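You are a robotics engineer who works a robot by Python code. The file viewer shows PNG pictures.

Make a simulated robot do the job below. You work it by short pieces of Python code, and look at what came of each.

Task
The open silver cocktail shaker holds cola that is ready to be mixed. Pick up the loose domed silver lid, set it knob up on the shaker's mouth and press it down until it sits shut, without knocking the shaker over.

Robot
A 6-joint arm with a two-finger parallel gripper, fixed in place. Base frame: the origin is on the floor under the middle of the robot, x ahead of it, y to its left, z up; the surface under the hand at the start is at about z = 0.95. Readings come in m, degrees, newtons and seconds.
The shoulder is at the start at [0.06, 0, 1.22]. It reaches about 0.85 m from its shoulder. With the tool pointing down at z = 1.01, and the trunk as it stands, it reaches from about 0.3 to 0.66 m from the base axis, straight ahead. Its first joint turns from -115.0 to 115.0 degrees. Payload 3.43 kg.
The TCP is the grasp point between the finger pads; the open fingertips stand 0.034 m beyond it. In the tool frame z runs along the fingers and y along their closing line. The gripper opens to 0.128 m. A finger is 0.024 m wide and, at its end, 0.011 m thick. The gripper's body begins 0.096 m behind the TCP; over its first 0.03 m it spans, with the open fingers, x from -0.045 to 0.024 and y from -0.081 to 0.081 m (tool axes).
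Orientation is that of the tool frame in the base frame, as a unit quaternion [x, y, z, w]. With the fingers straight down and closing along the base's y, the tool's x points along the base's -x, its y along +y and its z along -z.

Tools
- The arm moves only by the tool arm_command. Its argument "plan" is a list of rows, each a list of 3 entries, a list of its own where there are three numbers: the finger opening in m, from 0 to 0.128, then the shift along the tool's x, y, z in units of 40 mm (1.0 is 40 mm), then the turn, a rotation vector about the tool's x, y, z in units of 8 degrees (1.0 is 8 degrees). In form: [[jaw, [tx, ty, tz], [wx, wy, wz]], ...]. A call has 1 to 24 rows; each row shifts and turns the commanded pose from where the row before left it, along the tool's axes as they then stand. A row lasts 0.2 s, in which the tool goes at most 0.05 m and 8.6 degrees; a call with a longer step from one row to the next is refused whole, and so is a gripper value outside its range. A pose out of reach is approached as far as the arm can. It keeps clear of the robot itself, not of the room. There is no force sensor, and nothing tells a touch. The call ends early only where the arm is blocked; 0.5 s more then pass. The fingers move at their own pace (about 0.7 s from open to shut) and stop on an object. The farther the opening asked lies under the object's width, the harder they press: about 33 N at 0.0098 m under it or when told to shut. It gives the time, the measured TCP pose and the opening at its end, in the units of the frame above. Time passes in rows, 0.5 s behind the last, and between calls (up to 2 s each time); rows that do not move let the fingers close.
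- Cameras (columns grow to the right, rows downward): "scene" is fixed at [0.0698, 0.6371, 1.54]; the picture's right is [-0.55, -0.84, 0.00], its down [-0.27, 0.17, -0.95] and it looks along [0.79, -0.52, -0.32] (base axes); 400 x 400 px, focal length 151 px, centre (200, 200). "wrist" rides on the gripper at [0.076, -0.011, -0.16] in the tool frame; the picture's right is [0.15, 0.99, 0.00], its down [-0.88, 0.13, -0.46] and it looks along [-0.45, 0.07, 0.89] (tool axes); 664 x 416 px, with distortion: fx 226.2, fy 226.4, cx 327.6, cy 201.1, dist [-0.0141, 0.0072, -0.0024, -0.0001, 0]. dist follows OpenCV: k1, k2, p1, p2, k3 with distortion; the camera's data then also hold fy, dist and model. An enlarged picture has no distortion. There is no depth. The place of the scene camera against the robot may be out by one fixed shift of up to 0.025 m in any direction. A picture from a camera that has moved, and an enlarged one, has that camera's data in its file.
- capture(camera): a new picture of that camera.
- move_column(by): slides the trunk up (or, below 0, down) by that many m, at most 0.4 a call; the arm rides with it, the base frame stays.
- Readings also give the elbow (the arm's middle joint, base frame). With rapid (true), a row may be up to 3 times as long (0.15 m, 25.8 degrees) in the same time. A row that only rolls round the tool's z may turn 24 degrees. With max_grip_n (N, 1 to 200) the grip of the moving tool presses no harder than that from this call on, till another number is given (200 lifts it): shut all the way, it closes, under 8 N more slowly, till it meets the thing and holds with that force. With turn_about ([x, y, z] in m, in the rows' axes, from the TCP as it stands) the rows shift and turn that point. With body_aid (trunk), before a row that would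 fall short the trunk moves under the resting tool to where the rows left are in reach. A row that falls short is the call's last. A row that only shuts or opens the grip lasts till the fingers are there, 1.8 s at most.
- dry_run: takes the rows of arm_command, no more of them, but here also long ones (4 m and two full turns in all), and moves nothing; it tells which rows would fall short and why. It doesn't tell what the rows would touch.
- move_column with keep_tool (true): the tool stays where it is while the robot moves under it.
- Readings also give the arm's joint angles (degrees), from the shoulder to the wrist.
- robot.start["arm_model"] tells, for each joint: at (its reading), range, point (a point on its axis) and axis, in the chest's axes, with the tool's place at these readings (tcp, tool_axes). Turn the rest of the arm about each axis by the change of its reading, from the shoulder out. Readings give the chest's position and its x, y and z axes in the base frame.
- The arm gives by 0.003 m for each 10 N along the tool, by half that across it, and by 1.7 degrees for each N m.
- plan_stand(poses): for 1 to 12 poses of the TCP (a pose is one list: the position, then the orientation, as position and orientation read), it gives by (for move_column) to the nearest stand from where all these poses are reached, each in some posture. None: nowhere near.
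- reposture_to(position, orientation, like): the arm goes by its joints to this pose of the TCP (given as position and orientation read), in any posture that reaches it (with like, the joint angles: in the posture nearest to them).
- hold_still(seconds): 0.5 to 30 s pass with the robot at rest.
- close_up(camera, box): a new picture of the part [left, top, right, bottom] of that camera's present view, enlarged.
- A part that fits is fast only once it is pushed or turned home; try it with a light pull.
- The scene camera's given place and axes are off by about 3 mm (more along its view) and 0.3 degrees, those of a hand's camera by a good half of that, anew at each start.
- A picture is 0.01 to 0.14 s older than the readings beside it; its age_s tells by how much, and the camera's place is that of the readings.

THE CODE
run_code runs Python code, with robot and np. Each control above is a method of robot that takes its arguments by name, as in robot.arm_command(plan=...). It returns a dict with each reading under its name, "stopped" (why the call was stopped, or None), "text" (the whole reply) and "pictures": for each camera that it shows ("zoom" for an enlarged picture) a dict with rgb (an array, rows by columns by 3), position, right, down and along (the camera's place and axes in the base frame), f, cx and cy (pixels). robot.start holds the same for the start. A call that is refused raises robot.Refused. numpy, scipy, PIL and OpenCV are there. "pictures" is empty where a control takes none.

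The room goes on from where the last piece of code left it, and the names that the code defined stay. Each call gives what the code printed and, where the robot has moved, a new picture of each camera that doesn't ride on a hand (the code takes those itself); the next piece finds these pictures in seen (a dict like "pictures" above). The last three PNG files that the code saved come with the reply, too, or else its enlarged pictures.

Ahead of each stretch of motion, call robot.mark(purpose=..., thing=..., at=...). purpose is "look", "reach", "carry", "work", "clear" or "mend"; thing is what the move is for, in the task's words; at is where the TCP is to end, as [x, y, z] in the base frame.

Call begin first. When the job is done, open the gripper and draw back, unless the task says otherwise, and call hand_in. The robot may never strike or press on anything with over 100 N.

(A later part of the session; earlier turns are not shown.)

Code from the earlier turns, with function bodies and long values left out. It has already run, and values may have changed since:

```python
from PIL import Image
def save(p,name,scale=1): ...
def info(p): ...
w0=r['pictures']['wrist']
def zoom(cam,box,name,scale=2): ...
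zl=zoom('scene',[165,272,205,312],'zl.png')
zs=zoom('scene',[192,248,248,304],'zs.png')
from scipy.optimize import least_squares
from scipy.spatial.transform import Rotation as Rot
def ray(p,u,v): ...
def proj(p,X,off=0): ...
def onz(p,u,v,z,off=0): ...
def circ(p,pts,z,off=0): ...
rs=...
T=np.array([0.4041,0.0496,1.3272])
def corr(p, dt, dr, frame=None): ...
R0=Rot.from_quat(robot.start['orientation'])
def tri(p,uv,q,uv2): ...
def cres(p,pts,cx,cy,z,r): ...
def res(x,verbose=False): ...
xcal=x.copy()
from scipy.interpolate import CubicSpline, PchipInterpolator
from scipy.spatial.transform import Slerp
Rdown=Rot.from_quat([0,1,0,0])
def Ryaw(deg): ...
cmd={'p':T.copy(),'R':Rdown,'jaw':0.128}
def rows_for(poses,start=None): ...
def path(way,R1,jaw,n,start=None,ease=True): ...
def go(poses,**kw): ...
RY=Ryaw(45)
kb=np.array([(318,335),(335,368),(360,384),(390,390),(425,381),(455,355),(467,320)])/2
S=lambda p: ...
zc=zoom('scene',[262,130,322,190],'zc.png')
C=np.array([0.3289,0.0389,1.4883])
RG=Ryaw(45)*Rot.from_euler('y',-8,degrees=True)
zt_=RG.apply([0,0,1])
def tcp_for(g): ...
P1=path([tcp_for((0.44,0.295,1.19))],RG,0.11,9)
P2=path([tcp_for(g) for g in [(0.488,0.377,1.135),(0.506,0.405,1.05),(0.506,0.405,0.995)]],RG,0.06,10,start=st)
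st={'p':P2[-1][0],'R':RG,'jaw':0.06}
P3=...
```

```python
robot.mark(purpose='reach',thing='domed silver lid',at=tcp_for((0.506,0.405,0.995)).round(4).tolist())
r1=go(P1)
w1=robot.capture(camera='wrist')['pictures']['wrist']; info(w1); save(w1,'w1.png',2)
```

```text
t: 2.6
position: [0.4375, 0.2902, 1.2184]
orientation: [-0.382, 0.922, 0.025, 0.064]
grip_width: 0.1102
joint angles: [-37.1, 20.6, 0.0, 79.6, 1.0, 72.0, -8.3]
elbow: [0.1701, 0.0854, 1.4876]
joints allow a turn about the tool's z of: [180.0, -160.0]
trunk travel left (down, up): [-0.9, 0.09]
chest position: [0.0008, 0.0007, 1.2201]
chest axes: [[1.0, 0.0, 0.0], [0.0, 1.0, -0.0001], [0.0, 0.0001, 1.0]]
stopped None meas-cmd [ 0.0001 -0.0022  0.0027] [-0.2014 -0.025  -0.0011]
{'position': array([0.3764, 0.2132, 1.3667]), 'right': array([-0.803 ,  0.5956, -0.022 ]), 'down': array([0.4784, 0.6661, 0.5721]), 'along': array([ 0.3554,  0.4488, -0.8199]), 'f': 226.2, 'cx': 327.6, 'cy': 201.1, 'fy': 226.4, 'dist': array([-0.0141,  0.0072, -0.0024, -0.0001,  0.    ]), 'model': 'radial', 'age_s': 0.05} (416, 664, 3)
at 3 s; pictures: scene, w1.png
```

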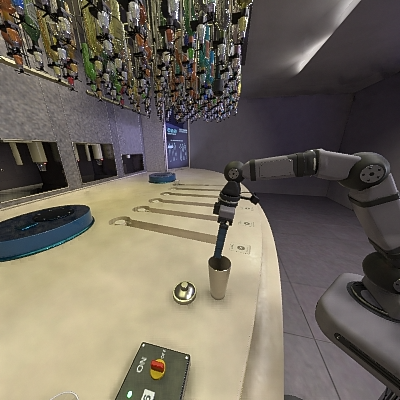

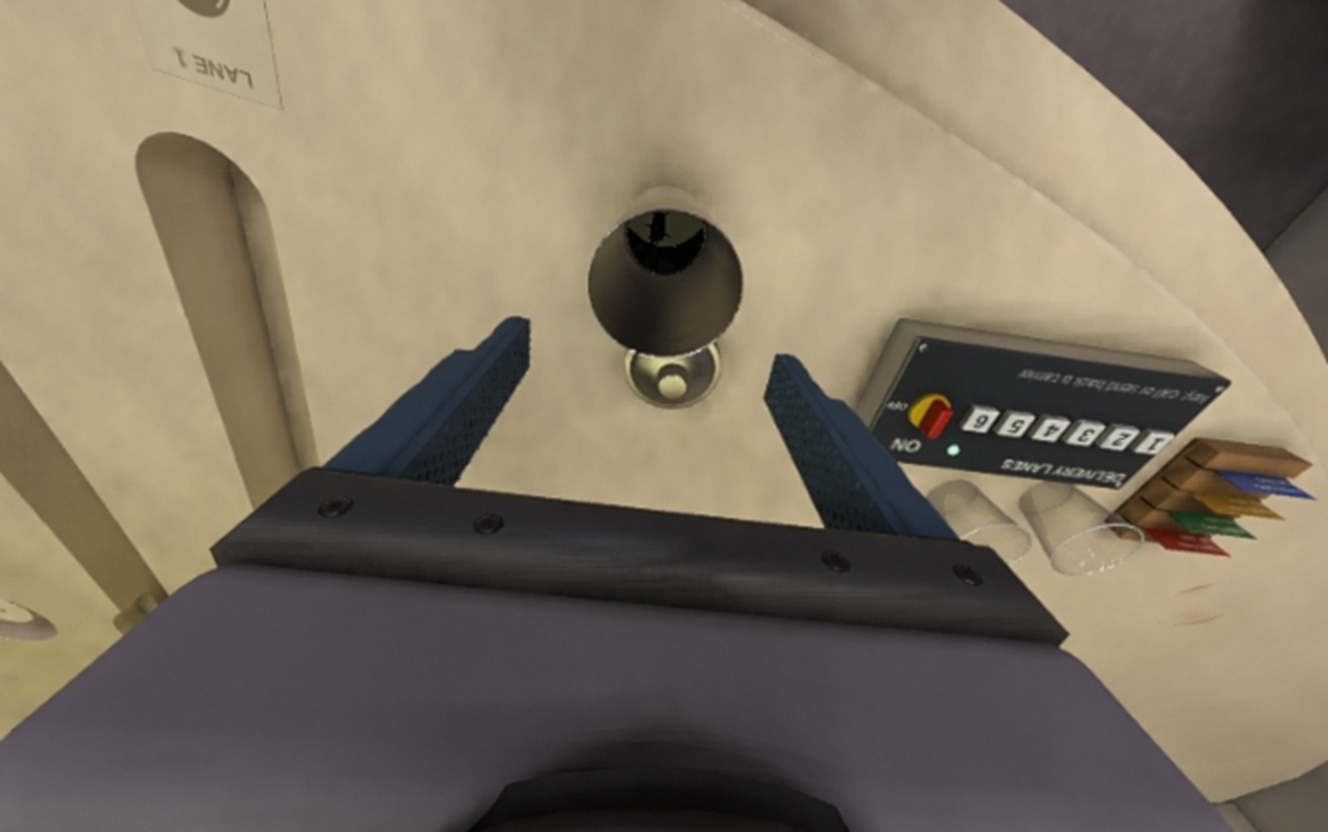

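```python
r=robot.close_up(camera='wrist',box=[270,95,400,180]); print(r['text']); zr1=r['pictures']['zoom']; info(zr1); save(zr1,'zr1.png',2)
zl1=zoom('wrist',[295,160,380,212],'zl1.png')
zg1=zoom('scene',[190,215,255,280],'zg1.png')
```

```text
4.89 times; it has an f, cx and cy of its own
{'position': array([0.3764, 0.2132, 1.3667]), 'right': array([-0.803 ,  0.5956, -0.022 ]), 'down': array([0.4784, 0.6661, 0.5721]), 'along': array([ 0.3554,  0.4488, -0.8199]), 'f': 1105.6, 'cx': 295.6, 'cy': 517.9, 'age_s': 0.05} (415, 664, 3)
{'position': array([0.3764, 0.2132, 1.3667]), 'right': array([-0.803 ,  0.5956, -0.022 ]), 'down': array([0.4784, 0.6661, 0.5721]), 'along': array([ 0.3554,  0.4488, -0.8199]), 'f': 1765.4, 'cx': 254.2, 'cy': 324.7, 'age_s': 0.05} (415, 664, 3)
{'position': array([0.0698, 0.6371, 1.54  ]), 'right': array([-0.5458, -0.8379,  0.    ]), 'down': array([-0.2684,  0.1748, -0.9473]), 'along': array([ 0.7938, -0.517 , -0.3203]), 'f': 931.9, 'cx': 61.5, 'cy': -92.3, 'age_s': 0.04} (400, 400, 3)
at 3 s; pictures: zr1.png, zl1.png, zg1.png
```

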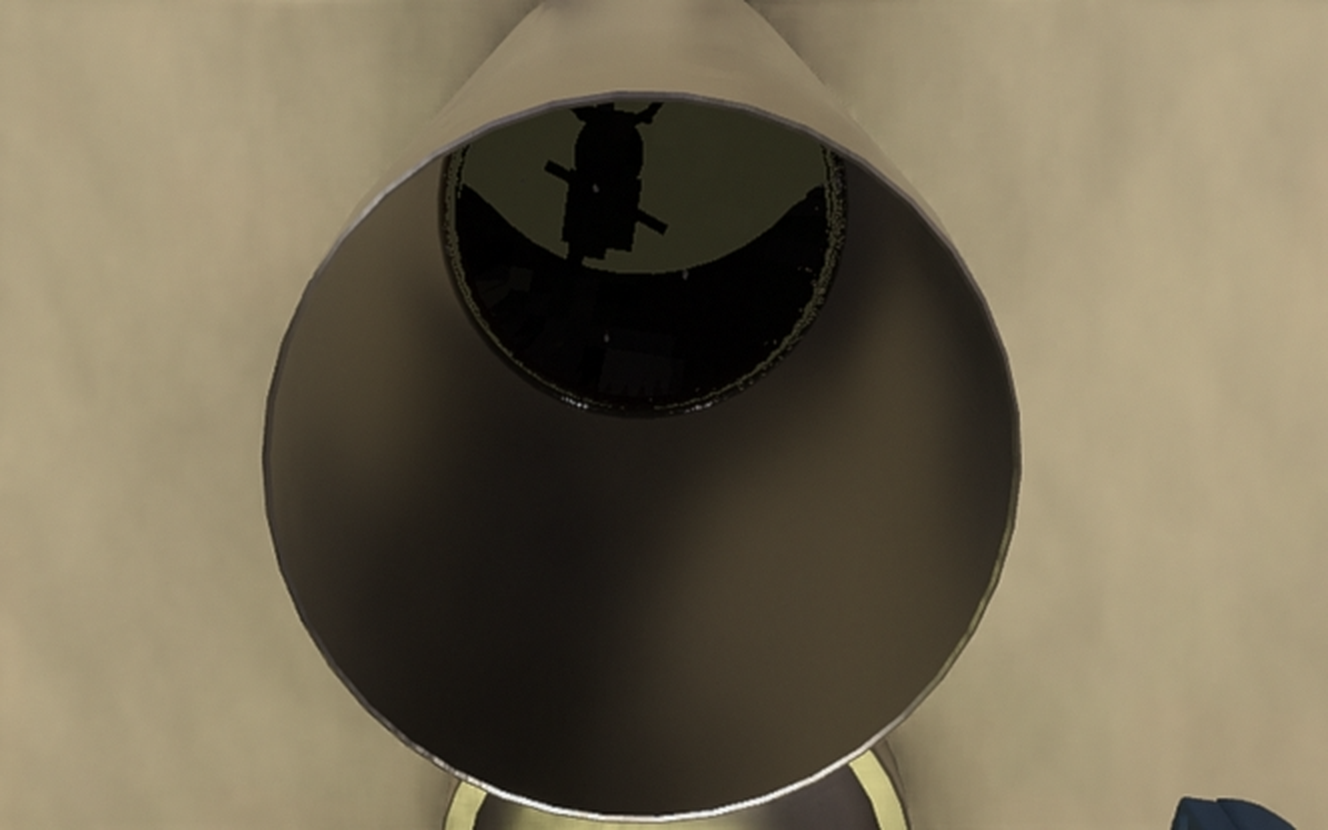

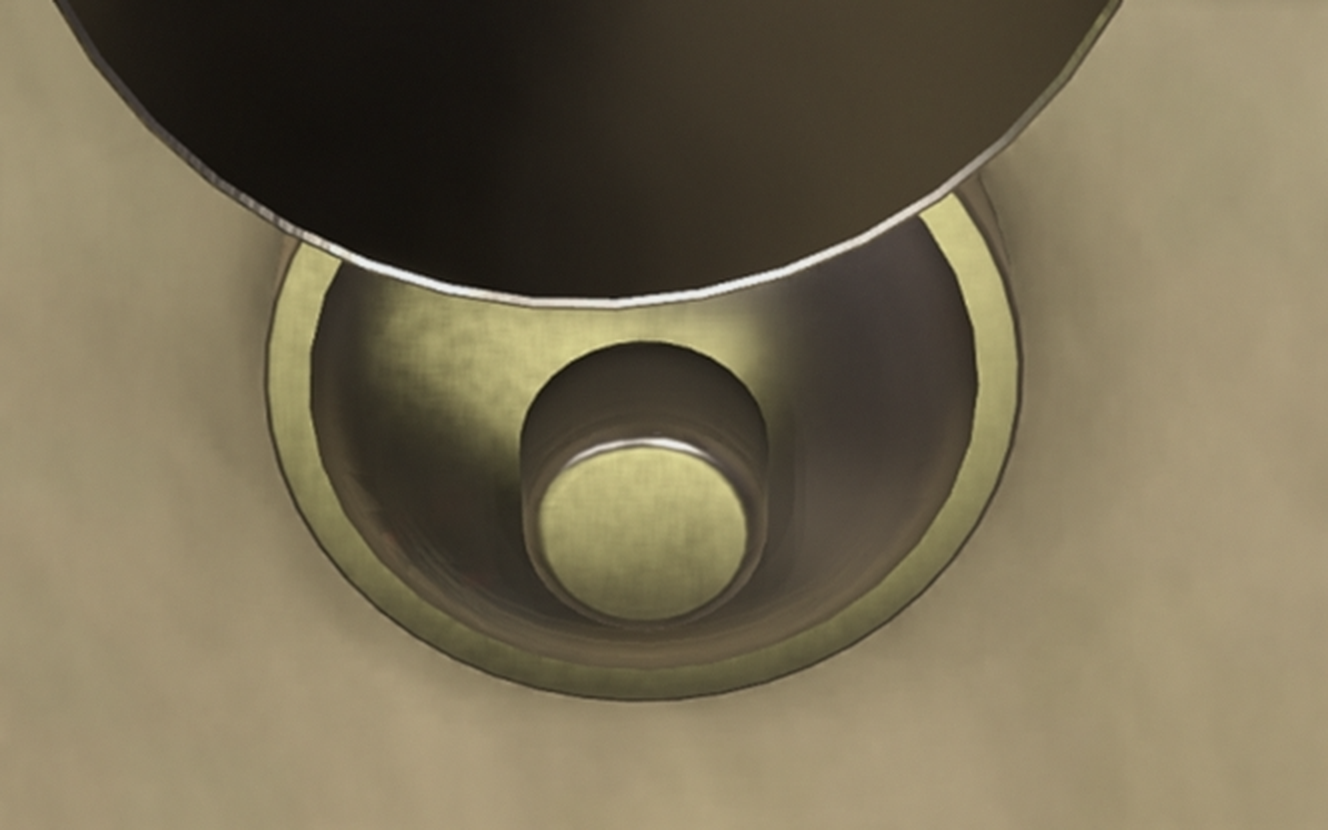

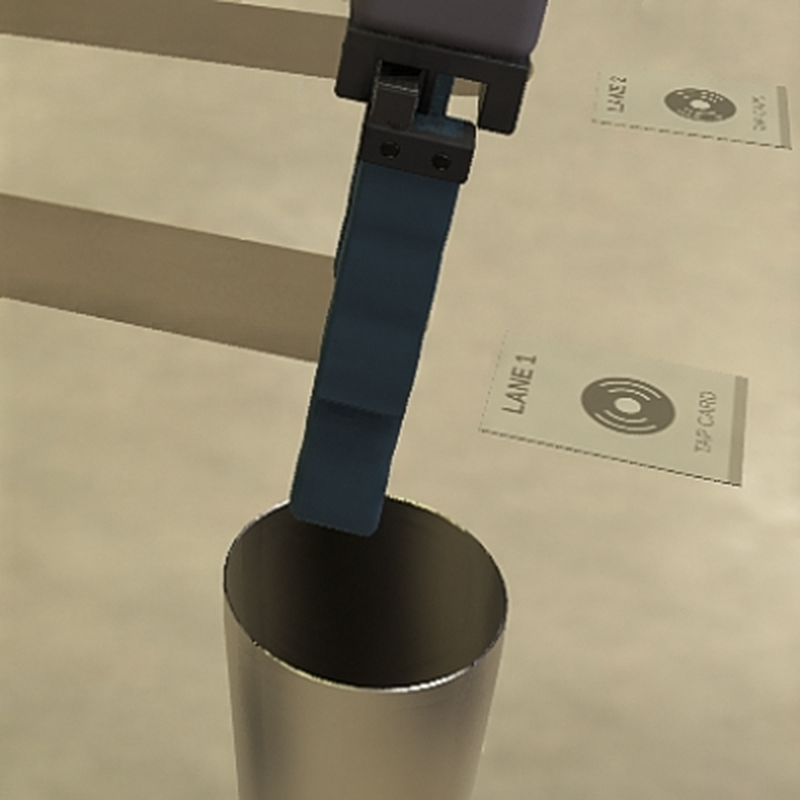

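```python
def camR(p): return Rot.from_matrix(np.c_[p['right'],p['down'],p['along']])
Mrot=R0.inv()*camR(w0); Mpos=R0.inv().apply(np.array(w0['position'])-T); print(Mpos)
def toolpose(p):
    R=camR(p)*Mrot.inv(); return np.array(p['position'])-R.apply(Mpos),R
T1,R1=toolpose(w1); print(T1,T1-cmd['p'],np.degrees((R1*RG.inv()).as_rotvec()), r1['position'])
rw1=np.array([(262,465),(274,365),(313,275),(375,200),(440,150),(520,111),(590,93),(655,90),(730,101),(800,124),(870,166),(935,222),(982,292),(1008,355),(1022,440),(1016,520),(985,615),(940,685),(870,750),(780,798),(700,818),(640,823),(560,813),(480,787),(400,741),(335,675),(290,595),(267,525)])/2
lw1=np.array([(298,241),(275,300),(264,380),(275,455),(320,550),(400,627),(500,680),(640,702),(770,683),(880,630),(965,550),(1012,450),(1024,370),(1012,295),(985,230)])/2
kw1=np.array([(538,525),(552,483),(590,455),(645,446),(700,460),(735,492),(747,535),(730,582),(690,612),(640,621),(590,608),(552,573)])/2
kb1=np.array([(522,435),(540,392),(585,354),(645,341),(705,355),(750,395),(766,435)])/2
W1=lambda p:corr(p,xcal[6:9],xcal[9:12],R1)
for z in (1.11,1.1156,1.12): print(z,circ(W1(zr1),rw1,z))
for z in (.966,.9711,.976): print(z,circ(W1(zl1),lw1,z))
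for z in (1.,1.0036,1.008): print(z,circ(W1(zl1),kw1,z))
for z in (.98,.984,.988): print(z,circ(W1(zl1),kb1,z))
def res2(x):
    base=res(x[:48]); g=x[36:48]; zt,sx,sy,sz,sr,br,lx,ly,lz,lr,kz,kr=g
    kbz,kbr=x[48:50]; dp=x[50:53]; dr=x[53:56]
    S=lambda p:corr(p,x[0:3],x[3:6]); W=lambda p:corr(corr(p,x[6:9],x[9:12],R1),dp,dr)
    tip=T1+dp+R1.apply(np.array([[-.012,.0551+.011,.034],[.012,.0551+.011,.034]]))
    return np.concatenate([base,dp/.0005,dr/np.radians(.08),cres(W(zr1),rw1,sx,sy,sz,sr)/.0005,cres(W(zl1),lw1,lx,ly,lz,lr)/.0005,cres(W(zl1),kw1,lx,ly,kz,kr)/.0005,
       cres(W(zl1),kb1,lx,ly,kbz,kbr)/.0005,cres(S(zl),kb,lx,ly,kbz,kbr)/.0005,((proj(S(zg1),tip)-np.array([(289,519),(377,538)])/2)/2).ravel()])
sol=least_squares(res2,np.r_[xcal,.984,.0153,np.zeros(6)],x_scale=0.01); x=sol.x
sd=np.sqrt(np.diag(np.linalg.inv(sol.jac.T@sol.jac)))
print(x[:3],np.degrees(x[3:6]),x[6:9],np.degrees(x[9:12]),x[50:53],np.degrees(x[53:56]), sol.fun[-4:],2*sol.cost,len(sol.fun))
for n,v,s in zip('zt,sx,sy,sz,sr,br,lx,ly,lz,lr,kz,kr,kbz,kbr'.split(','),x[36:],sd[36:]): print(n,round(v,4),round(s,4))
xc2=x.copy()
```

```text
[ 0.0752 -0.011  -0.1611]
[0.4373 0.2887 1.2173] [-0.0002 -0.0037  0.0016] [-0.3126 -0.09    0.0549] [0.4375, 0.2902, 1.2184]
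1.11 (array([0.4328, 0.2914]), np.float64(0.0453), np.float64(0.00015))
1.1156 (array([0.4315, 0.2896]), np.float64(0.0443), np.float64(0.00014))
1.12 (array([0.4305, 0.2883]), np.float64(0.0435), np.float64(0.00014))
0.966 (array([0.5085, 0.4077]), np.float64(0.0496), np.float64(0.0001))
0.9711 (array([0.5068, 0.4052]), np.float64(0.0489), np.float64(0.0001))
0.976 (array([0.5052, 0.4028]), np.float64(0.0483), np.float64(0.0001))
1.0 (array([0.5086, 0.4072]), np.float64(0.0129), np.float64(0.0002))
1.0036 (array([0.5073, 0.4053]), np.float64(0.0128), np.float64(0.0002))
1.008 (array([0.5057, 0.4029]), np.float64(0.0126), np.float64(0.0002))
0.98 (array([0.5082, 0.4073]), np.float64(0.0156), np.float64(7e-05))
0.984 (array([0.5069, 0.4052]), np.float64(0.0154), np.float64(7e-05))
0.988 (array([0.5055, 0.4032]), np.float64(0.0153), np.float64(6e-05))
[ 0.0031 -0.0186 -0.0082] [-0.3865  0.2228  0.0283] [0.0014 0.0007 0.0018] [-0.03    0.0996  0.1064] [-0.0002  0.0001 -0.    ] [ 0.0076 -0.0003  0.024 ] [-0.4424 -0.2314 -0.8931  0.6595] 62.130011666602414 226
zt 0.9514 0.0018
sx 0.4319 0.0006
sy 0.2905 0.0006
sz 1.1143 0.0009
sr 0.0444 0.0002
br 0.0301 0.0004
lx 0.5078 0.001
ly 0.4067 0.001
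lz 0.969 0.0017
lr 0.0492 0.0002
kz 1.0019 0.0015
kr 0.013 0.0001
kbz 0.9818 0.0017
kbr 0.0154 0.0002
at 3 s; pictures: none, as the robot has not moved
```

```python
L=np.array([0.5075,0.4065])
robot.mark(purpose='reach',thing='domed silver lid',at=tcp_for((*L,0.9935)).round(4).tolist())
P2=path([tcp_for(g) for g in [(0.488,0.377,1.135),(*L,1.05),(*L,0.9935)]],RG,0.056,11)
print(robot.dry_run(plan=rows_for(P2))['text'])
r2=go(P2)
w2=robot.capture(camera='wrist')['pictures']['wrist']; info(w2); save(w2,'w2.png',2)
T2,R2=toolpose(w2); print(T2,T2-cmd['p'])
zl2=zoom('wrist',[250,125,410,240],'zl2.png')
zg2=zoom('scene',[160,262,210,312],'zg2.png')
```

```text
every row is in reach
t: 5.5
position: [0.5054, 0.404, 1.0212]
orientation: [-0.382, 0.922, 0.026, 0.062]
grip_width: 0.0614
joint angles: [-41.9, 58.8, 0.0, 52.1, 0.6, 61.4, -3.3]
elbow: [0.262, 0.183, 1.3438]
joints allow a turn about the tool's z of: [170.0, -170.0]
trunk travel left (down, up): [-0.9, 0.09]
chest position: [0.0006, 0.0005, 1.2201]
chest axes: [[1.0, 0.0, 0.0001], [0.0, 1.0, 0.0001], [-0.0001, -0.0001, 1.0]]
stopped None meas-cmd [0.0005 0.0001 0.002 ] [-0.1833  0.2299  0.0124]
{'position': array([0.4446, 0.3269, 1.1682]), 'right': array([-0.8034,  0.5952, -0.0198]), 'down': array([0.4796, 0.6665, 0.5708]), 'along': array([ 0.3529,  0.4491, -0.8208]), 'f': 226.2, 'cx': 327.6, 'cy': 201.1, 'fy': 226.4, 'dist': array([-0.0141,  0.0072, -0.0024, -0.0001,  0.    ]), 'model': 'radial', 'age_s': 0.037} (416, 664, 3)
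[0.505  0.4025 1.0187] [ 0.0001 -0.0015 -0.0006]
{'position': array([0.4446, 0.3269, 1.1682]), 'right': array([-0.8034,  0.5952, -0.0198]), 'down': array([0.4796, 0.6665, 0.5708]), 'along': array([ 0.3529,  0.4491, -0.8208]), 'f': 815.9, 'cx': 323.1, 'cy': 274.0, 'age_s': 0.037} (415, 664, 3)
{'position': array([0.0698, 0.6371, 1.54  ]), 'right': array([-0.5458, -0.8379,  0.    ]), 'down': array([-0.2684,  0.1748, -0.9473]), 'along': array([ 0.7938, -0.517 , -0.3203]), 'f': 1211.4, 'cx': 320.0, 'cy': -496.0, 'age_s': 0.027} (400, 400, 3)
at 5 s; pictures: scene, w2.png, zl2.png, zg2.png
```

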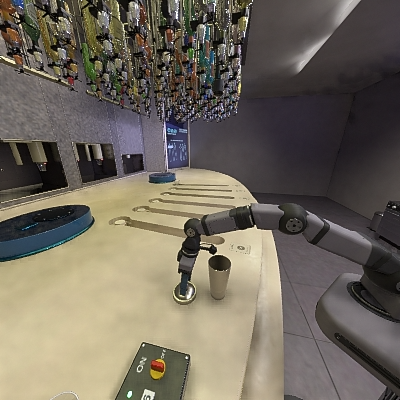

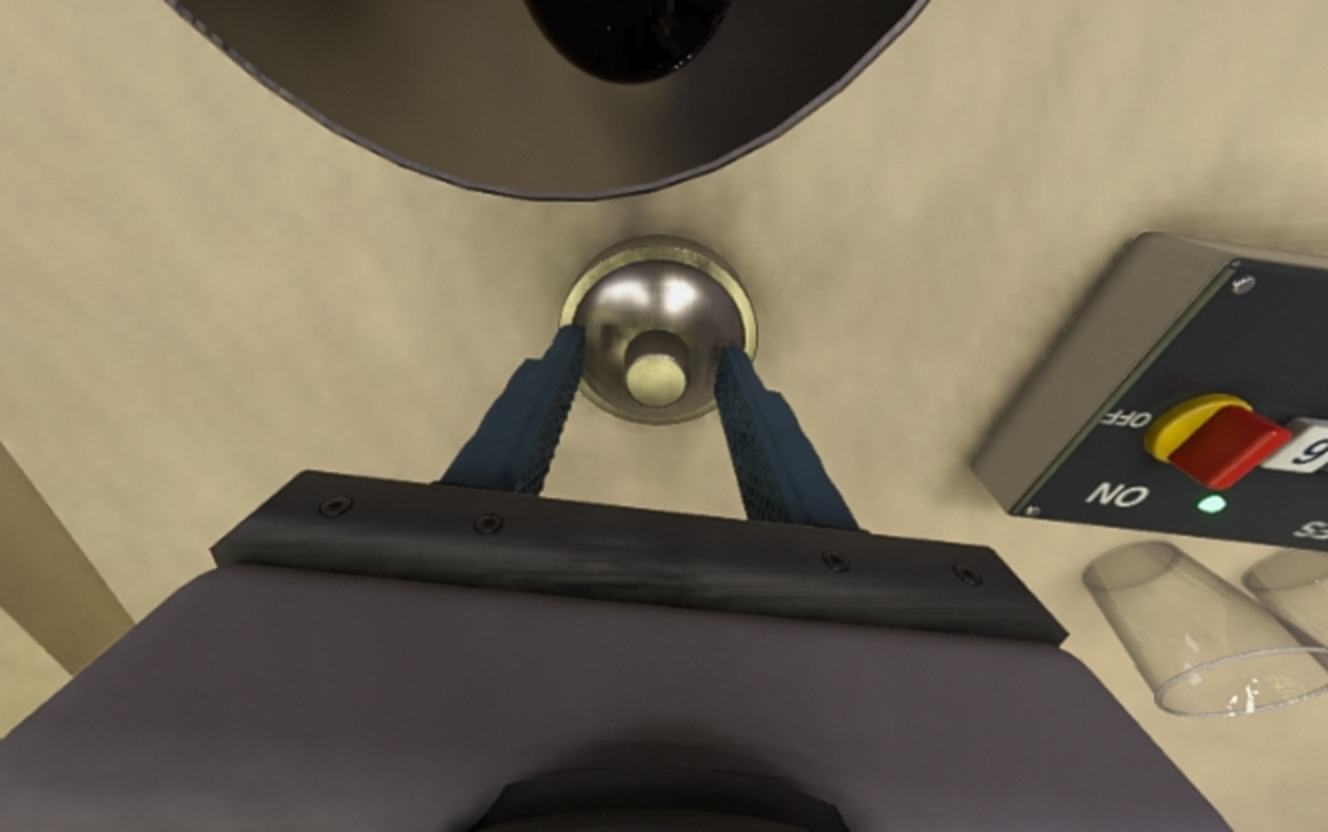

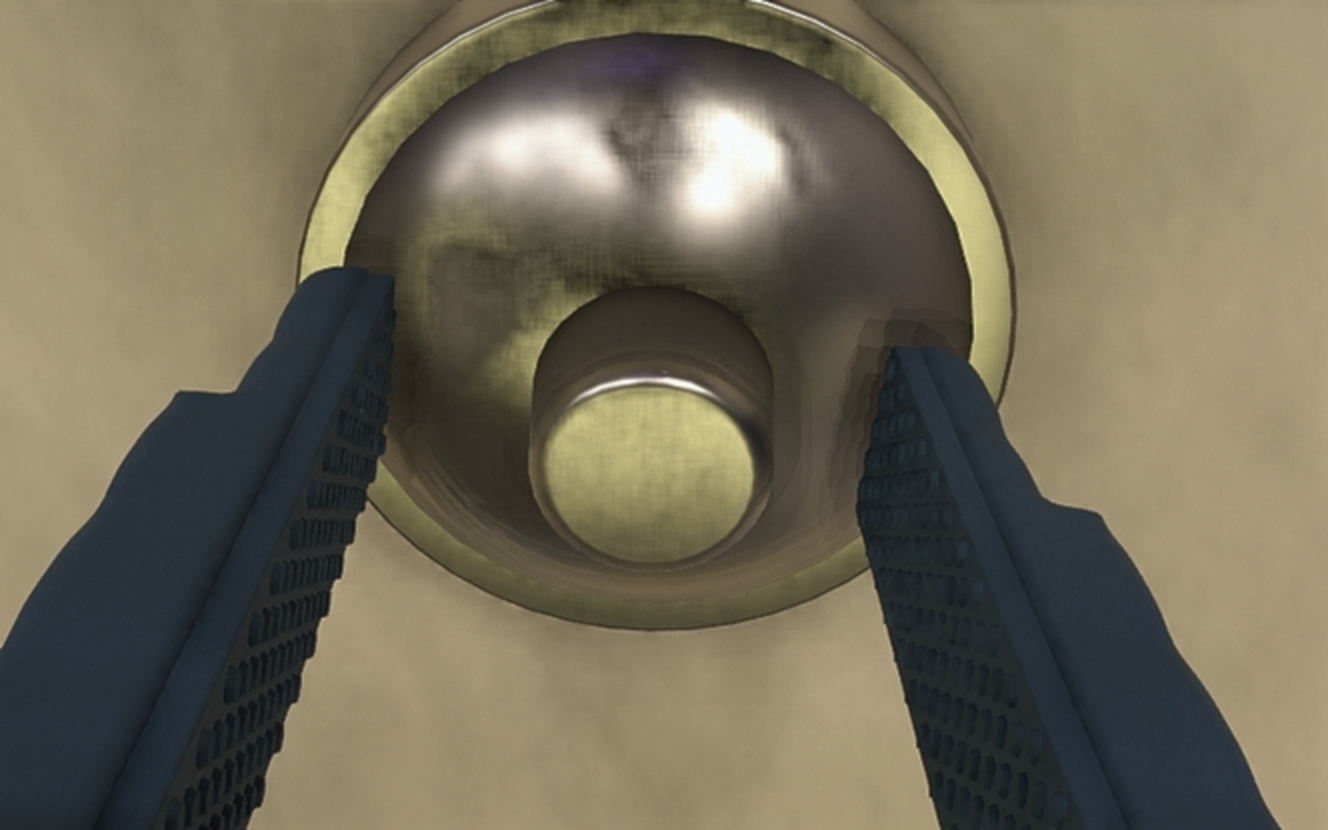

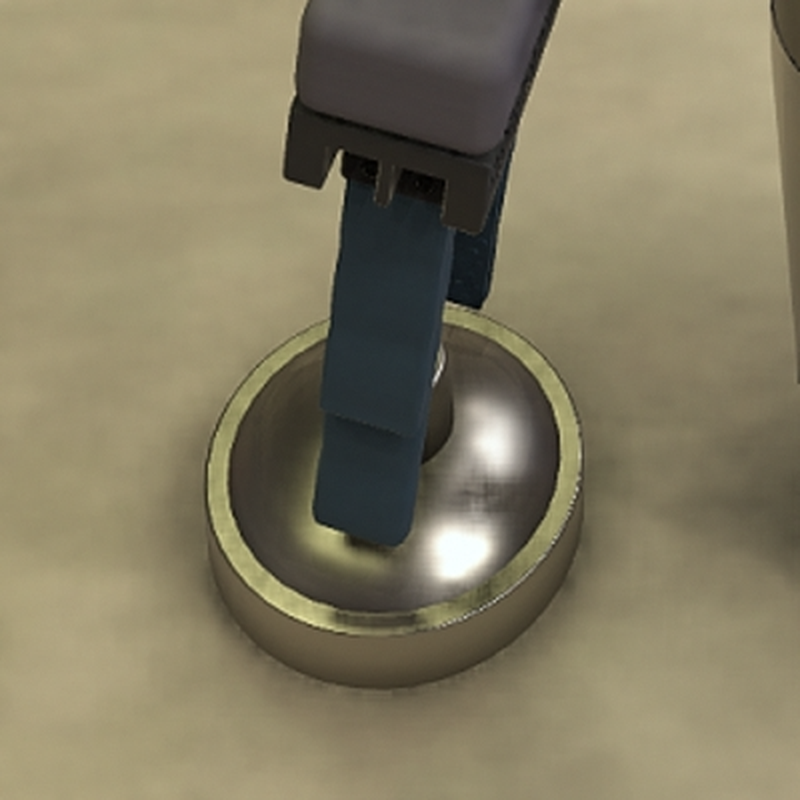

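```python
lw2=np.array([(298,280),(310,215),(340,150),(385,95),(450,42),(520,10),(800,12),(870,52),(930,105),(980,175),(1008,250),(1017,320),(1004,390),(372,503),(430,553),(520,603),(650,631),(770,613),(860,573)])/2
kw2=np.array([(544,470),(558,425),(598,395),(650,386),(705,398),(742,432),(754,475),(738,522),(698,553),(645,563),(595,550),(558,517)])/2
kb2=np.array([(533,378),(550,335),(595,298),(655,285),(715,300),(757,340),(774,388)])/2
W2=lambda p:corr(p,xc2[6:9],xc2[9:12],R2)
for z in (.966,.969,.972): print(z,circ(W2(zl2),lw2,z))
for z in (.999,1.002,1.005): print(z,circ(W2(zl2),kw2,z))
for z in (.979,.982,.985): print(z,circ(W2(zl2),kb2,z))
h=0.0614/2
tips=T2+R2.apply(np.array([[.012,-h,.034],[-.012,-h,.034],[.012,h,.034],[-.012,h,.034]]))
print(proj(W2(zl2),tips)*2, tips)
c_=circ(W2(zl2),kb2,.982)[0]
print('knob mid in tool',R2.inv().apply(np.r_[c_,0.9935]-T2))
S2=lambda p:corr(p,xc2[0:3],xc2[3:6])
print(proj(S2(zg2),T2+R2.apply(np.array([[-.012,h+.011,.034],[.012,h+.011,.034],[.012,-h,.034]])))*2)
```

```text
0.966 (array([0.5081, 0.4094]), np.float64(0.0489), np.float64(0.00022))
0.969 (array([0.5071, 0.4082]), np.float64(0.0482), np.float64(0.00021))
0.972 (array([0.5061, 0.4069]), np.float64(0.0475), np.float64(0.00021))
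0.999 (array([0.5084, 0.4095]), np.float64(0.0127), np.float64(9e-05))
1.002 (array([0.5073, 0.408 ]), np.float64(0.0125), np.float64(9e-05))
1.005 (array([0.5061, 0.4065]), np.float64(0.0123), np.float64(9e-05))
0.979 (array([0.5083, 0.4096]), np.float64(0.0158), np.float64(7e-05))
0.982 (array([0.5072, 0.4082]), np.float64(0.0156), np.float64(6e-05))
0.985 (array([0.5062, 0.4069]), np.float64(0.0153), np.float64(6e-05))
[[398.8338 273.0209]
 [384.5998 451.0387]
 [890.0177 341.2761]
 [851.3561 512.3367]] [[0.5217 0.3756 0.9835]
 [0.5385 0.3924 0.9867]
 [0.4782 0.4189 0.9833]
 [0.495  0.4358 0.9865]]
knob mid in tool [-0.0021  0.0026  0.0257]
[[298.9456 535.9887]
 [392.3562 564.8064]
 [472.4875 321.9592]]
at 5 s; pictures: none, as the robot has not moved
```

```python
pg=cmd['p']+RG.apply([-0.002,0.0026,0.0])+[0,0,-0.001]
robot.mark(purpose='reach',thing='domed silver lid',at=pg.round(4).tolist())
r3=go([(pg,RG,0.045),(pg,RG,0.0)])
w3=robot.capture(camera='wrist')['pictures']['wrist']
T3,R3=toolpose(w3); print(T3,T3-cmd['p'],np.degrees((R3*RG.inv()).as_rotvec()))
zl3=zoom('wrist',[240,110,420,225],'zl3.png')
zg3=zoom('scene',[160,262,210,312],'zg3.png')
```

```text
t: 6.5
position: [0.5056, 0.4069, 1.0185]
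orientation: [-0.381, 0.922, 0.028, 0.065]
grip_width: 0.0295
joint angles: [-42.2, 58.9, 0.0, 52.1, 0.6, 60.9, -3.1]
elbow: [0.259, 0.1811, 1.34]
joints allow a turn about the tool's z of: [170.0, -170.0]
trunk travel left (down, up): [-0.9, 0.09]
chest position: [0.0007, 0.0006, 1.2201]
chest axes: [[1.0, 0.0, 0.0], [0.0, 1.0, 0.0], [0.0, 0.0, 1.0]]
stopped None meas-cmd [ 0.0011 -0.0003 -0.    ] [ 0.1665  0.0037 -0.0876]
[0.5054 0.4066 1.0161] [ 0.0009 -0.0006 -0.0024] [-0.0738 -0.0501  0.0453]
{'position': array([0.4446, 0.3304, 1.1652]), 'right': array([-0.8029,  0.5958, -0.019 ]), 'down': array([0.479 , 0.6637, 0.5746]), 'along': array([ 0.3549,  0.4522, -0.8183]), 'f': 815.9, 'cx': 323.3, 'cy': 328.2, 'age_s': 0.024} (415, 664, 3)
{'position': array([0.0698, 0.6371, 1.54  ]), 'right': array([-0.5458, -0.8379,  0.    ]), 'down': array([-0.2684,  0.1748, -0.9473]), 'along': array([ 0.7938, -0.517 , -0.3203]), 'f': 1211.4, 'cx': 320.0, 'cy': -496.0, 'age_s': 0.047} (400, 400, 3)
at 7 s; pictures: scene, zl3.png, zg3.png
```

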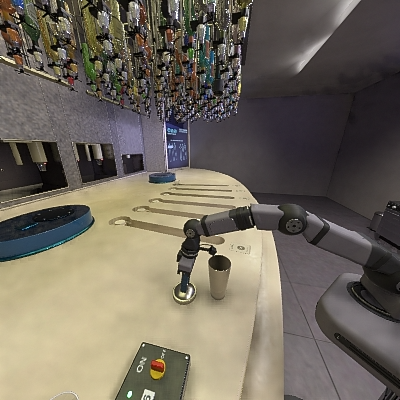

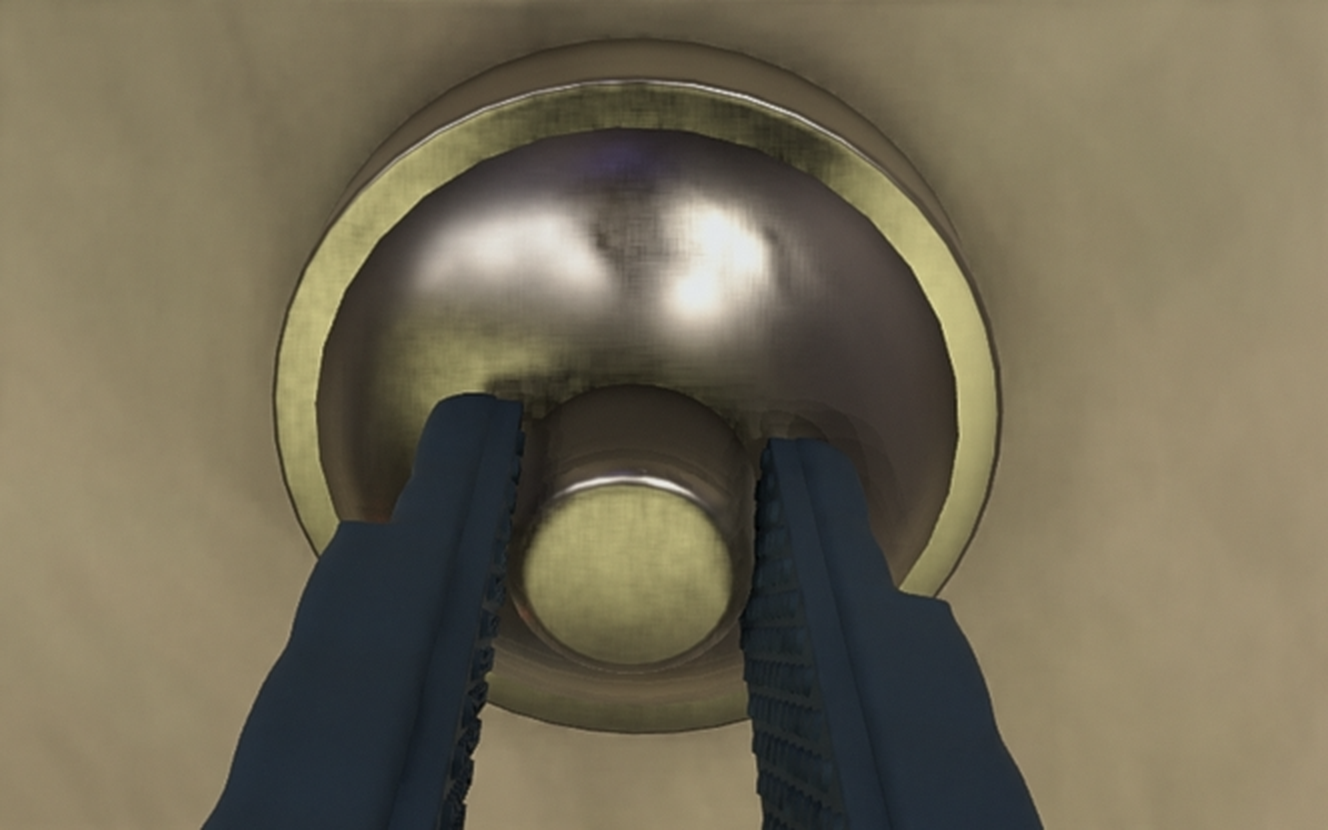

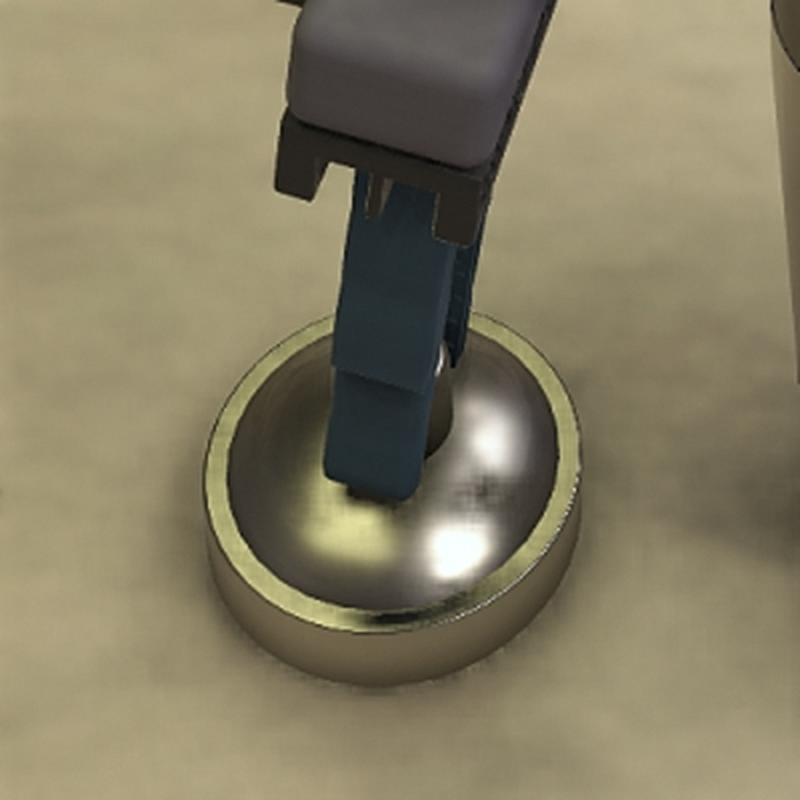

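```python
lw3=np.array([(317,555),(285,480),(273,390),(290,305),(335,220),(400,155),(470,112),(550,86),(640,78),(730,90),(820,127),(895,182),(955,255),(990,335),(1002,420),(985,505),(940,592),(745,721),(650,733),(560,726),(490,706)])/2
W3=lambda p:corr(p,xc2[6:9],xc2[9:12],R3)
for z in (.966,.969): print(z,circ(W3(zl3),lw3,z))
lc=circ(W3(zl3),lw3,.9675)[0]
SH=np.array([0.4319,0.2905])
p0=cmd['p'].copy(); l0=np.r_[lc,0.951]
def tcp_lid(l): return p0+np.array(l)-l0
way=[(*lc,0.99),(lc[0]-0.005,lc[1]-0.008,1.10),(0.487,0.375,1.142),(0.455,0.326,1.15),(*SH,1.128)]
P3=path([tcp_lid(w) for w in way],RG,0.0,14)
for P,Q,j in P3:
    l=P-p0+l0; print(l,'gap',round(np.linalg.norm(l[:2]-SH)-.0444-.049,4),'above',round(l[2]-1.1143,4))
dr=robot.dry_run(plan=rows_for(P3)); print(dr['text'])
```

```text
0.966 (array([0.5091, 0.4102]), np.float64(0.0489), np.float64(0.00016))
0.969 (array([0.5081, 0.409 ]), np.float64(0.0481), np.float64(0.00016))
[0.5086 0.4096 0.9625] gap 0.0483 above -0.1518
[0.5086 0.4096 0.9789] gap 0.0483 above -0.1354
[0.5086 0.4095 0.9994] gap 0.0482 above -0.1149
[0.5081 0.4088 1.0237] gap 0.0474 above -0.0906
[0.5071 0.4072 1.0506] gap 0.0455 above -0.0637
[0.5055 0.4046 1.0782] gap 0.0423 above -0.0361
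[0.503  0.4006 1.1045] gap 0.0377 above -0.0098
[0.4946 0.3872 1.1315] gap 0.0219 above 0.0172
[0.4832 0.369  1.144 ] gap 0.0003 above 0.0297
[0.4687 0.3469 1.1484] gap -0.026 above 0.0341
[0.4553 0.3265 1.15  ] gap -0.0505 above 0.0357
[0.4451 0.3108 1.1453] gap -0.0692 above 0.031
[0.4372 0.2987 1.136 ] gap -0.0836 above 0.0217
[0.4319 0.2905 1.128 ] gap -0.0934 above 0.0137
every row is in reach
at 7 s; pictures: scene
```

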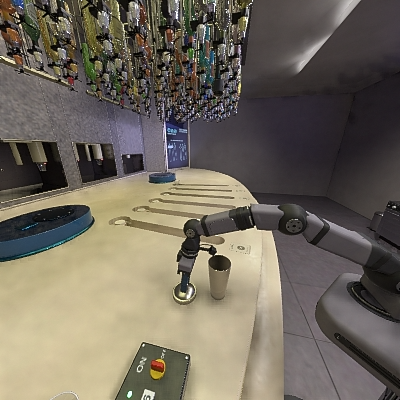

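```python
robot.mark(purpose='carry',thing='domed silver lid',at=tcp_lid((*SH,1.10)).round(4).tolist())
r4=go(P3)
w4=robot.capture(camera='wrist')['pictures']['wrist']
T4,R4=toolpose(w4); print(T4,T4-cmd['p'],np.degrees((R4*RG.inv()).as_rotvec()))
zl4=zoom('wrist',[240,110,420,225],'zl4.png')
zg4=zoom('scene',[198,236,242,280],'zg4.png')
zs4=zoom('scene',[185,235,255,305],'zs4.png')
```

```text
t: 9.8
position: [0.4287, 0.2897, 1.1978]
orientation: [-0.381, 0.922, 0.028, 0.065]
grip_width: 0.0295
joint angles: [-37.5, 19.5, 0.0, 85.1, 1.3, 67.5, -7.9]
elbow: [0.1644, 0.0808, 1.4869]
joints allow a turn about the tool's z of: [180.0, -160.0]
trunk travel left (down, up): [-0.9, 0.09]
chest position: [0.0008, 0.0007, 1.2201]
chest axes: [[1.0, 0.0, -0.0001], [0.0, 1.0, -0.0001], [0.0001, 0.0001, 1.0]]
stopped None meas-cmd [0.0009 0.0016 0.0023] [ 0.1665  0.0037 -0.0876]
[0.4277 0.2893 1.1965] [-0.0001  0.0012  0.001 ] [-0.0588  0.0347  0.0463]
{'position': array([0.3671, 0.2131, 1.3457]), 'right': array([-0.8029,  0.5958, -0.0176]), 'down': array([0.4798, 0.6636, 0.574 ]), 'along': array([ 0.3537,  0.4524, -0.8186]), 'f': 815.9, 'cx': 323.3, 'cy': 328.2, 'age_s': 0.052} (415, 664, 3)
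{'position': array([0.0698, 0.6371, 1.54  ]), 'right': array([-0.5458, -0.8379,  0.    ]), 'down': array([-0.2684,  0.1748, -0.9473]), 'along': array([ 0.7938, -0.517 , -0.3203]), 'f': 1376.6, 'cx': 18.2, 'cy': -327.3, 'age_s': 0.042} (400, 400, 3)
{'position': array([0.0698, 0.6371, 1.54  ]), 'right': array([-0.5458, -0.8379,  0.    ]), 'down': array([-0.2684,  0.1748, -0.9473]), 'along': array([ 0.7938, -0.517 , -0.3203]), 'f': 865.3, 'cx': 85.7, 'cy': -200.0, 'age_s': 0.042} (400, 400, 3)
at 10 s; pictures: scene, zl4.png, zg4.png, zs4.png
```

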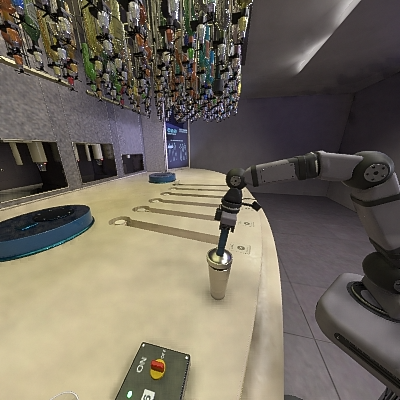

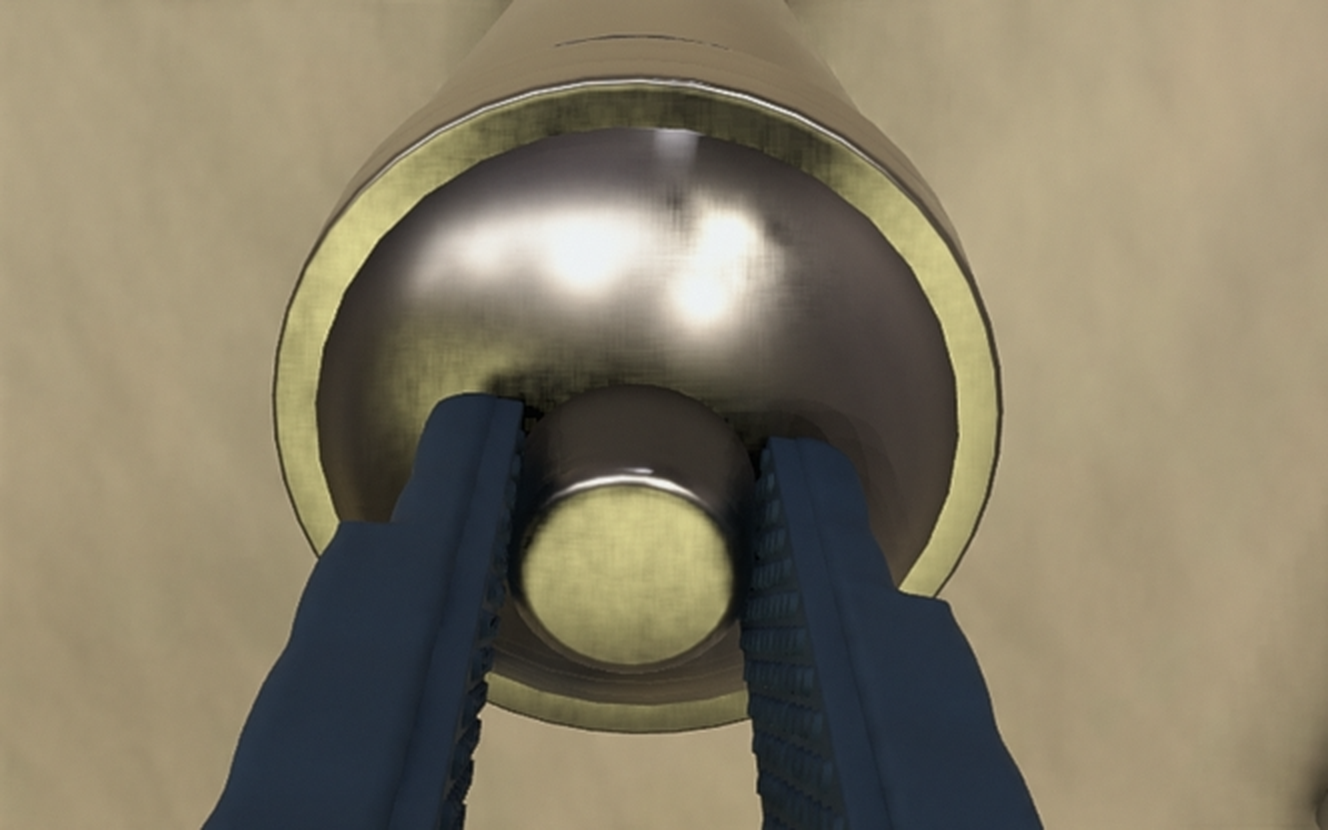

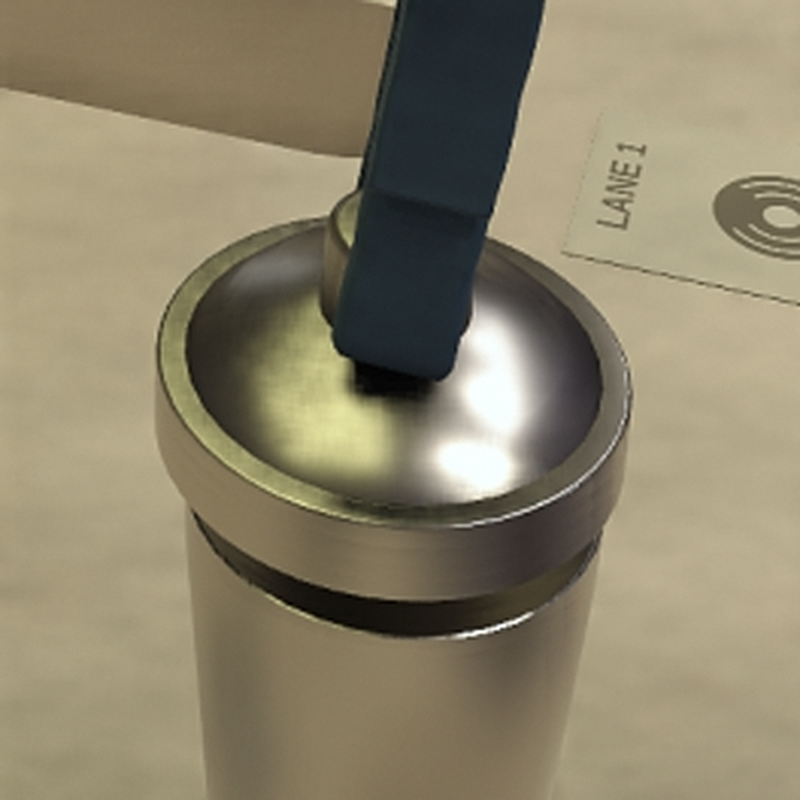

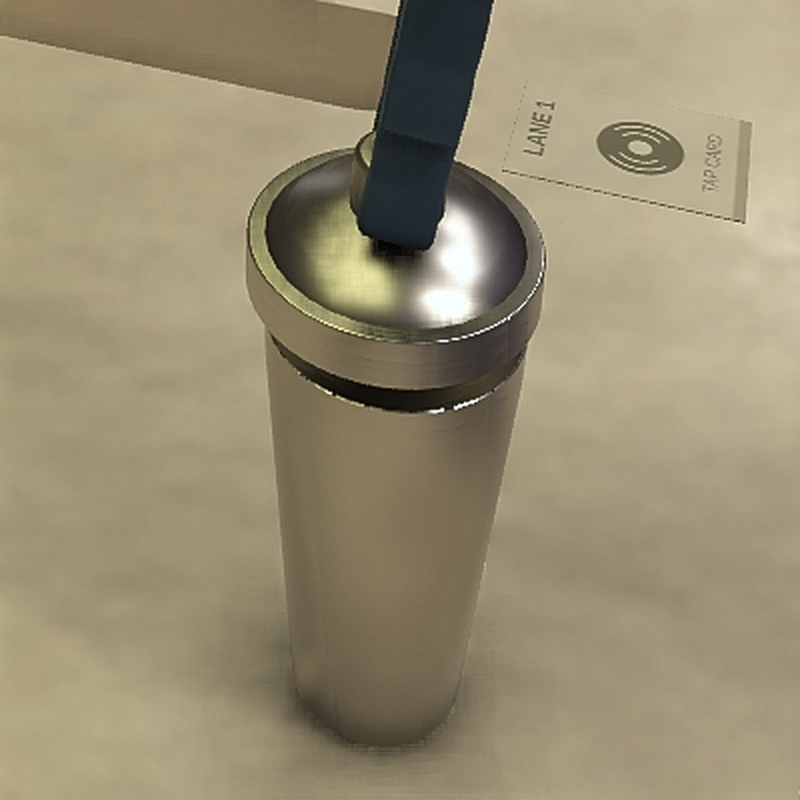

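```python
from PIL import ImageDraw
W4=lambda p:corr(p,xc2[6:9],xc2[9:12],R4)
lt4=np.array([(156,348),(170,298),(215,252),(270,226),(325,216),(490,238),(560,276),(610,330),(633,395),(618,450),(570,498),(500,524),(430,528),(350,518),(270,488),(205,441),(168,393)])/2
lb4=np.array([(160,452),(185,497),(230,540),(290,574),(360,595),(430,601),(500,593),(560,568),(605,530)])/2
rs4=np.array([(195,518),(230,567),(290,607),(360,632),(430,640),(490,634),(550,608),(590,565)])/2
dz=T4[2]-T3[2]
for z in np.array([.9655,.9675,.9695])+dz: print(round(z,4),'wrist',circ(W4(zl4),lw3,z),'scene',circ(S2(zg4),lt4,z),'bottom',circ(S2(zg4),lb4,z-.0176))
print('rim',circ(S2(zg4),rs4,1.1143),circ(S2(zs),rs,1.1143),circ(corr(zr1,xc2[6:9],xc2[9:12],R1),rw1,1.1143))
zb4=zoom('wrist',[260,60,400,150],'zb4.png')
def ring(c,z,r,n=72):
    t=np.linspace(0,2*np.pi,n); return np.c_[c[0]+r*np.cos(t),c[1]+r*np.sin(t),np.full(n,z)]
def overlay(p,pc,rings,name,sc=2,gain=1):
    im=Image.fromarray(np.clip(np.asarray(p['rgb'])*float(gain),0,255).astype('uint8')).resize((p['rgb'].shape[1]*sc,p['rgb'].shape[0]*sc),Image.LANCZOS); D=ImageDraw.Draw(im)
    for X,col in rings:
        for u,v in proj(pc,X)*sc: D.ellipse([u-1.3,v-1.3,u+1.3,v+1.3],fill=col)
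    im.save(name)
rings=[(ring(SH,1.1143,.0444),'red'),(ring(SH,.9514,.0301),'red'),(ring(SH,1.03,.037),'red'),(ring(SH,.9675+dz,.0487),'cyan'),(ring(SH,.9675+dz-.0176,.0487),'lime')]
overlay(zb4,W4(zb4),rings,'o1.png',gain=1.3); overlay(zg4,S2(zg4),rings,'o2.png')
```

```text
1.1459 wrist (array([0.4315, 0.2931]), np.float64(0.049), np.float64(0.00017)) scene (array([0.4324, 0.2916]), np.float64(0.0492), np.float64(0.00068)) bottom (array([0.4331, 0.2905]), np.float64(0.0501), np.float64(0.00012))
1.1479 wrist (array([0.4308, 0.2923]), np.float64(0.0485), np.float64(0.00017)) scene (array([0.4305, 0.2933]), np.float64(0.0489), np.float64(0.00068)) bottom (array([0.4313, 0.2921]), np.float64(0.0499), np.float64(0.00012))
1.1499 wrist (array([0.4302, 0.2915]), np.float64(0.048), np.float64(0.00017)) scene (array([0.4287, 0.295 ]), np.float64(0.0487), np.float64(0.00068)) bottom (array([0.4295, 0.2937]), np.float64(0.0496), np.float64(0.00012))
rim (array([0.4317, 0.2897]), np.float64(0.0447), np.float64(0.00028)) (array([0.4319, 0.2905]), np.float64(0.0444), np.float64(0.00047)) (array([0.432 , 0.2903]), np.float64(0.0445), np.float64(0.00014))
{'position': array([0.3671, 0.2131, 1.3457]), 'right': array([-0.8029,  0.5958, -0.0176]), 'down': array([0.4798, 0.6636, 0.574 ]), 'along': array([ 0.3537,  0.4524, -0.8186]), 'f': 1042.7, 'cx': 320.6, 'cy': 649.9, 'age_s': 0.052} (415, 664, 3)
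at 10 s; pictures: zb4.png, o1.png, o2.png
```

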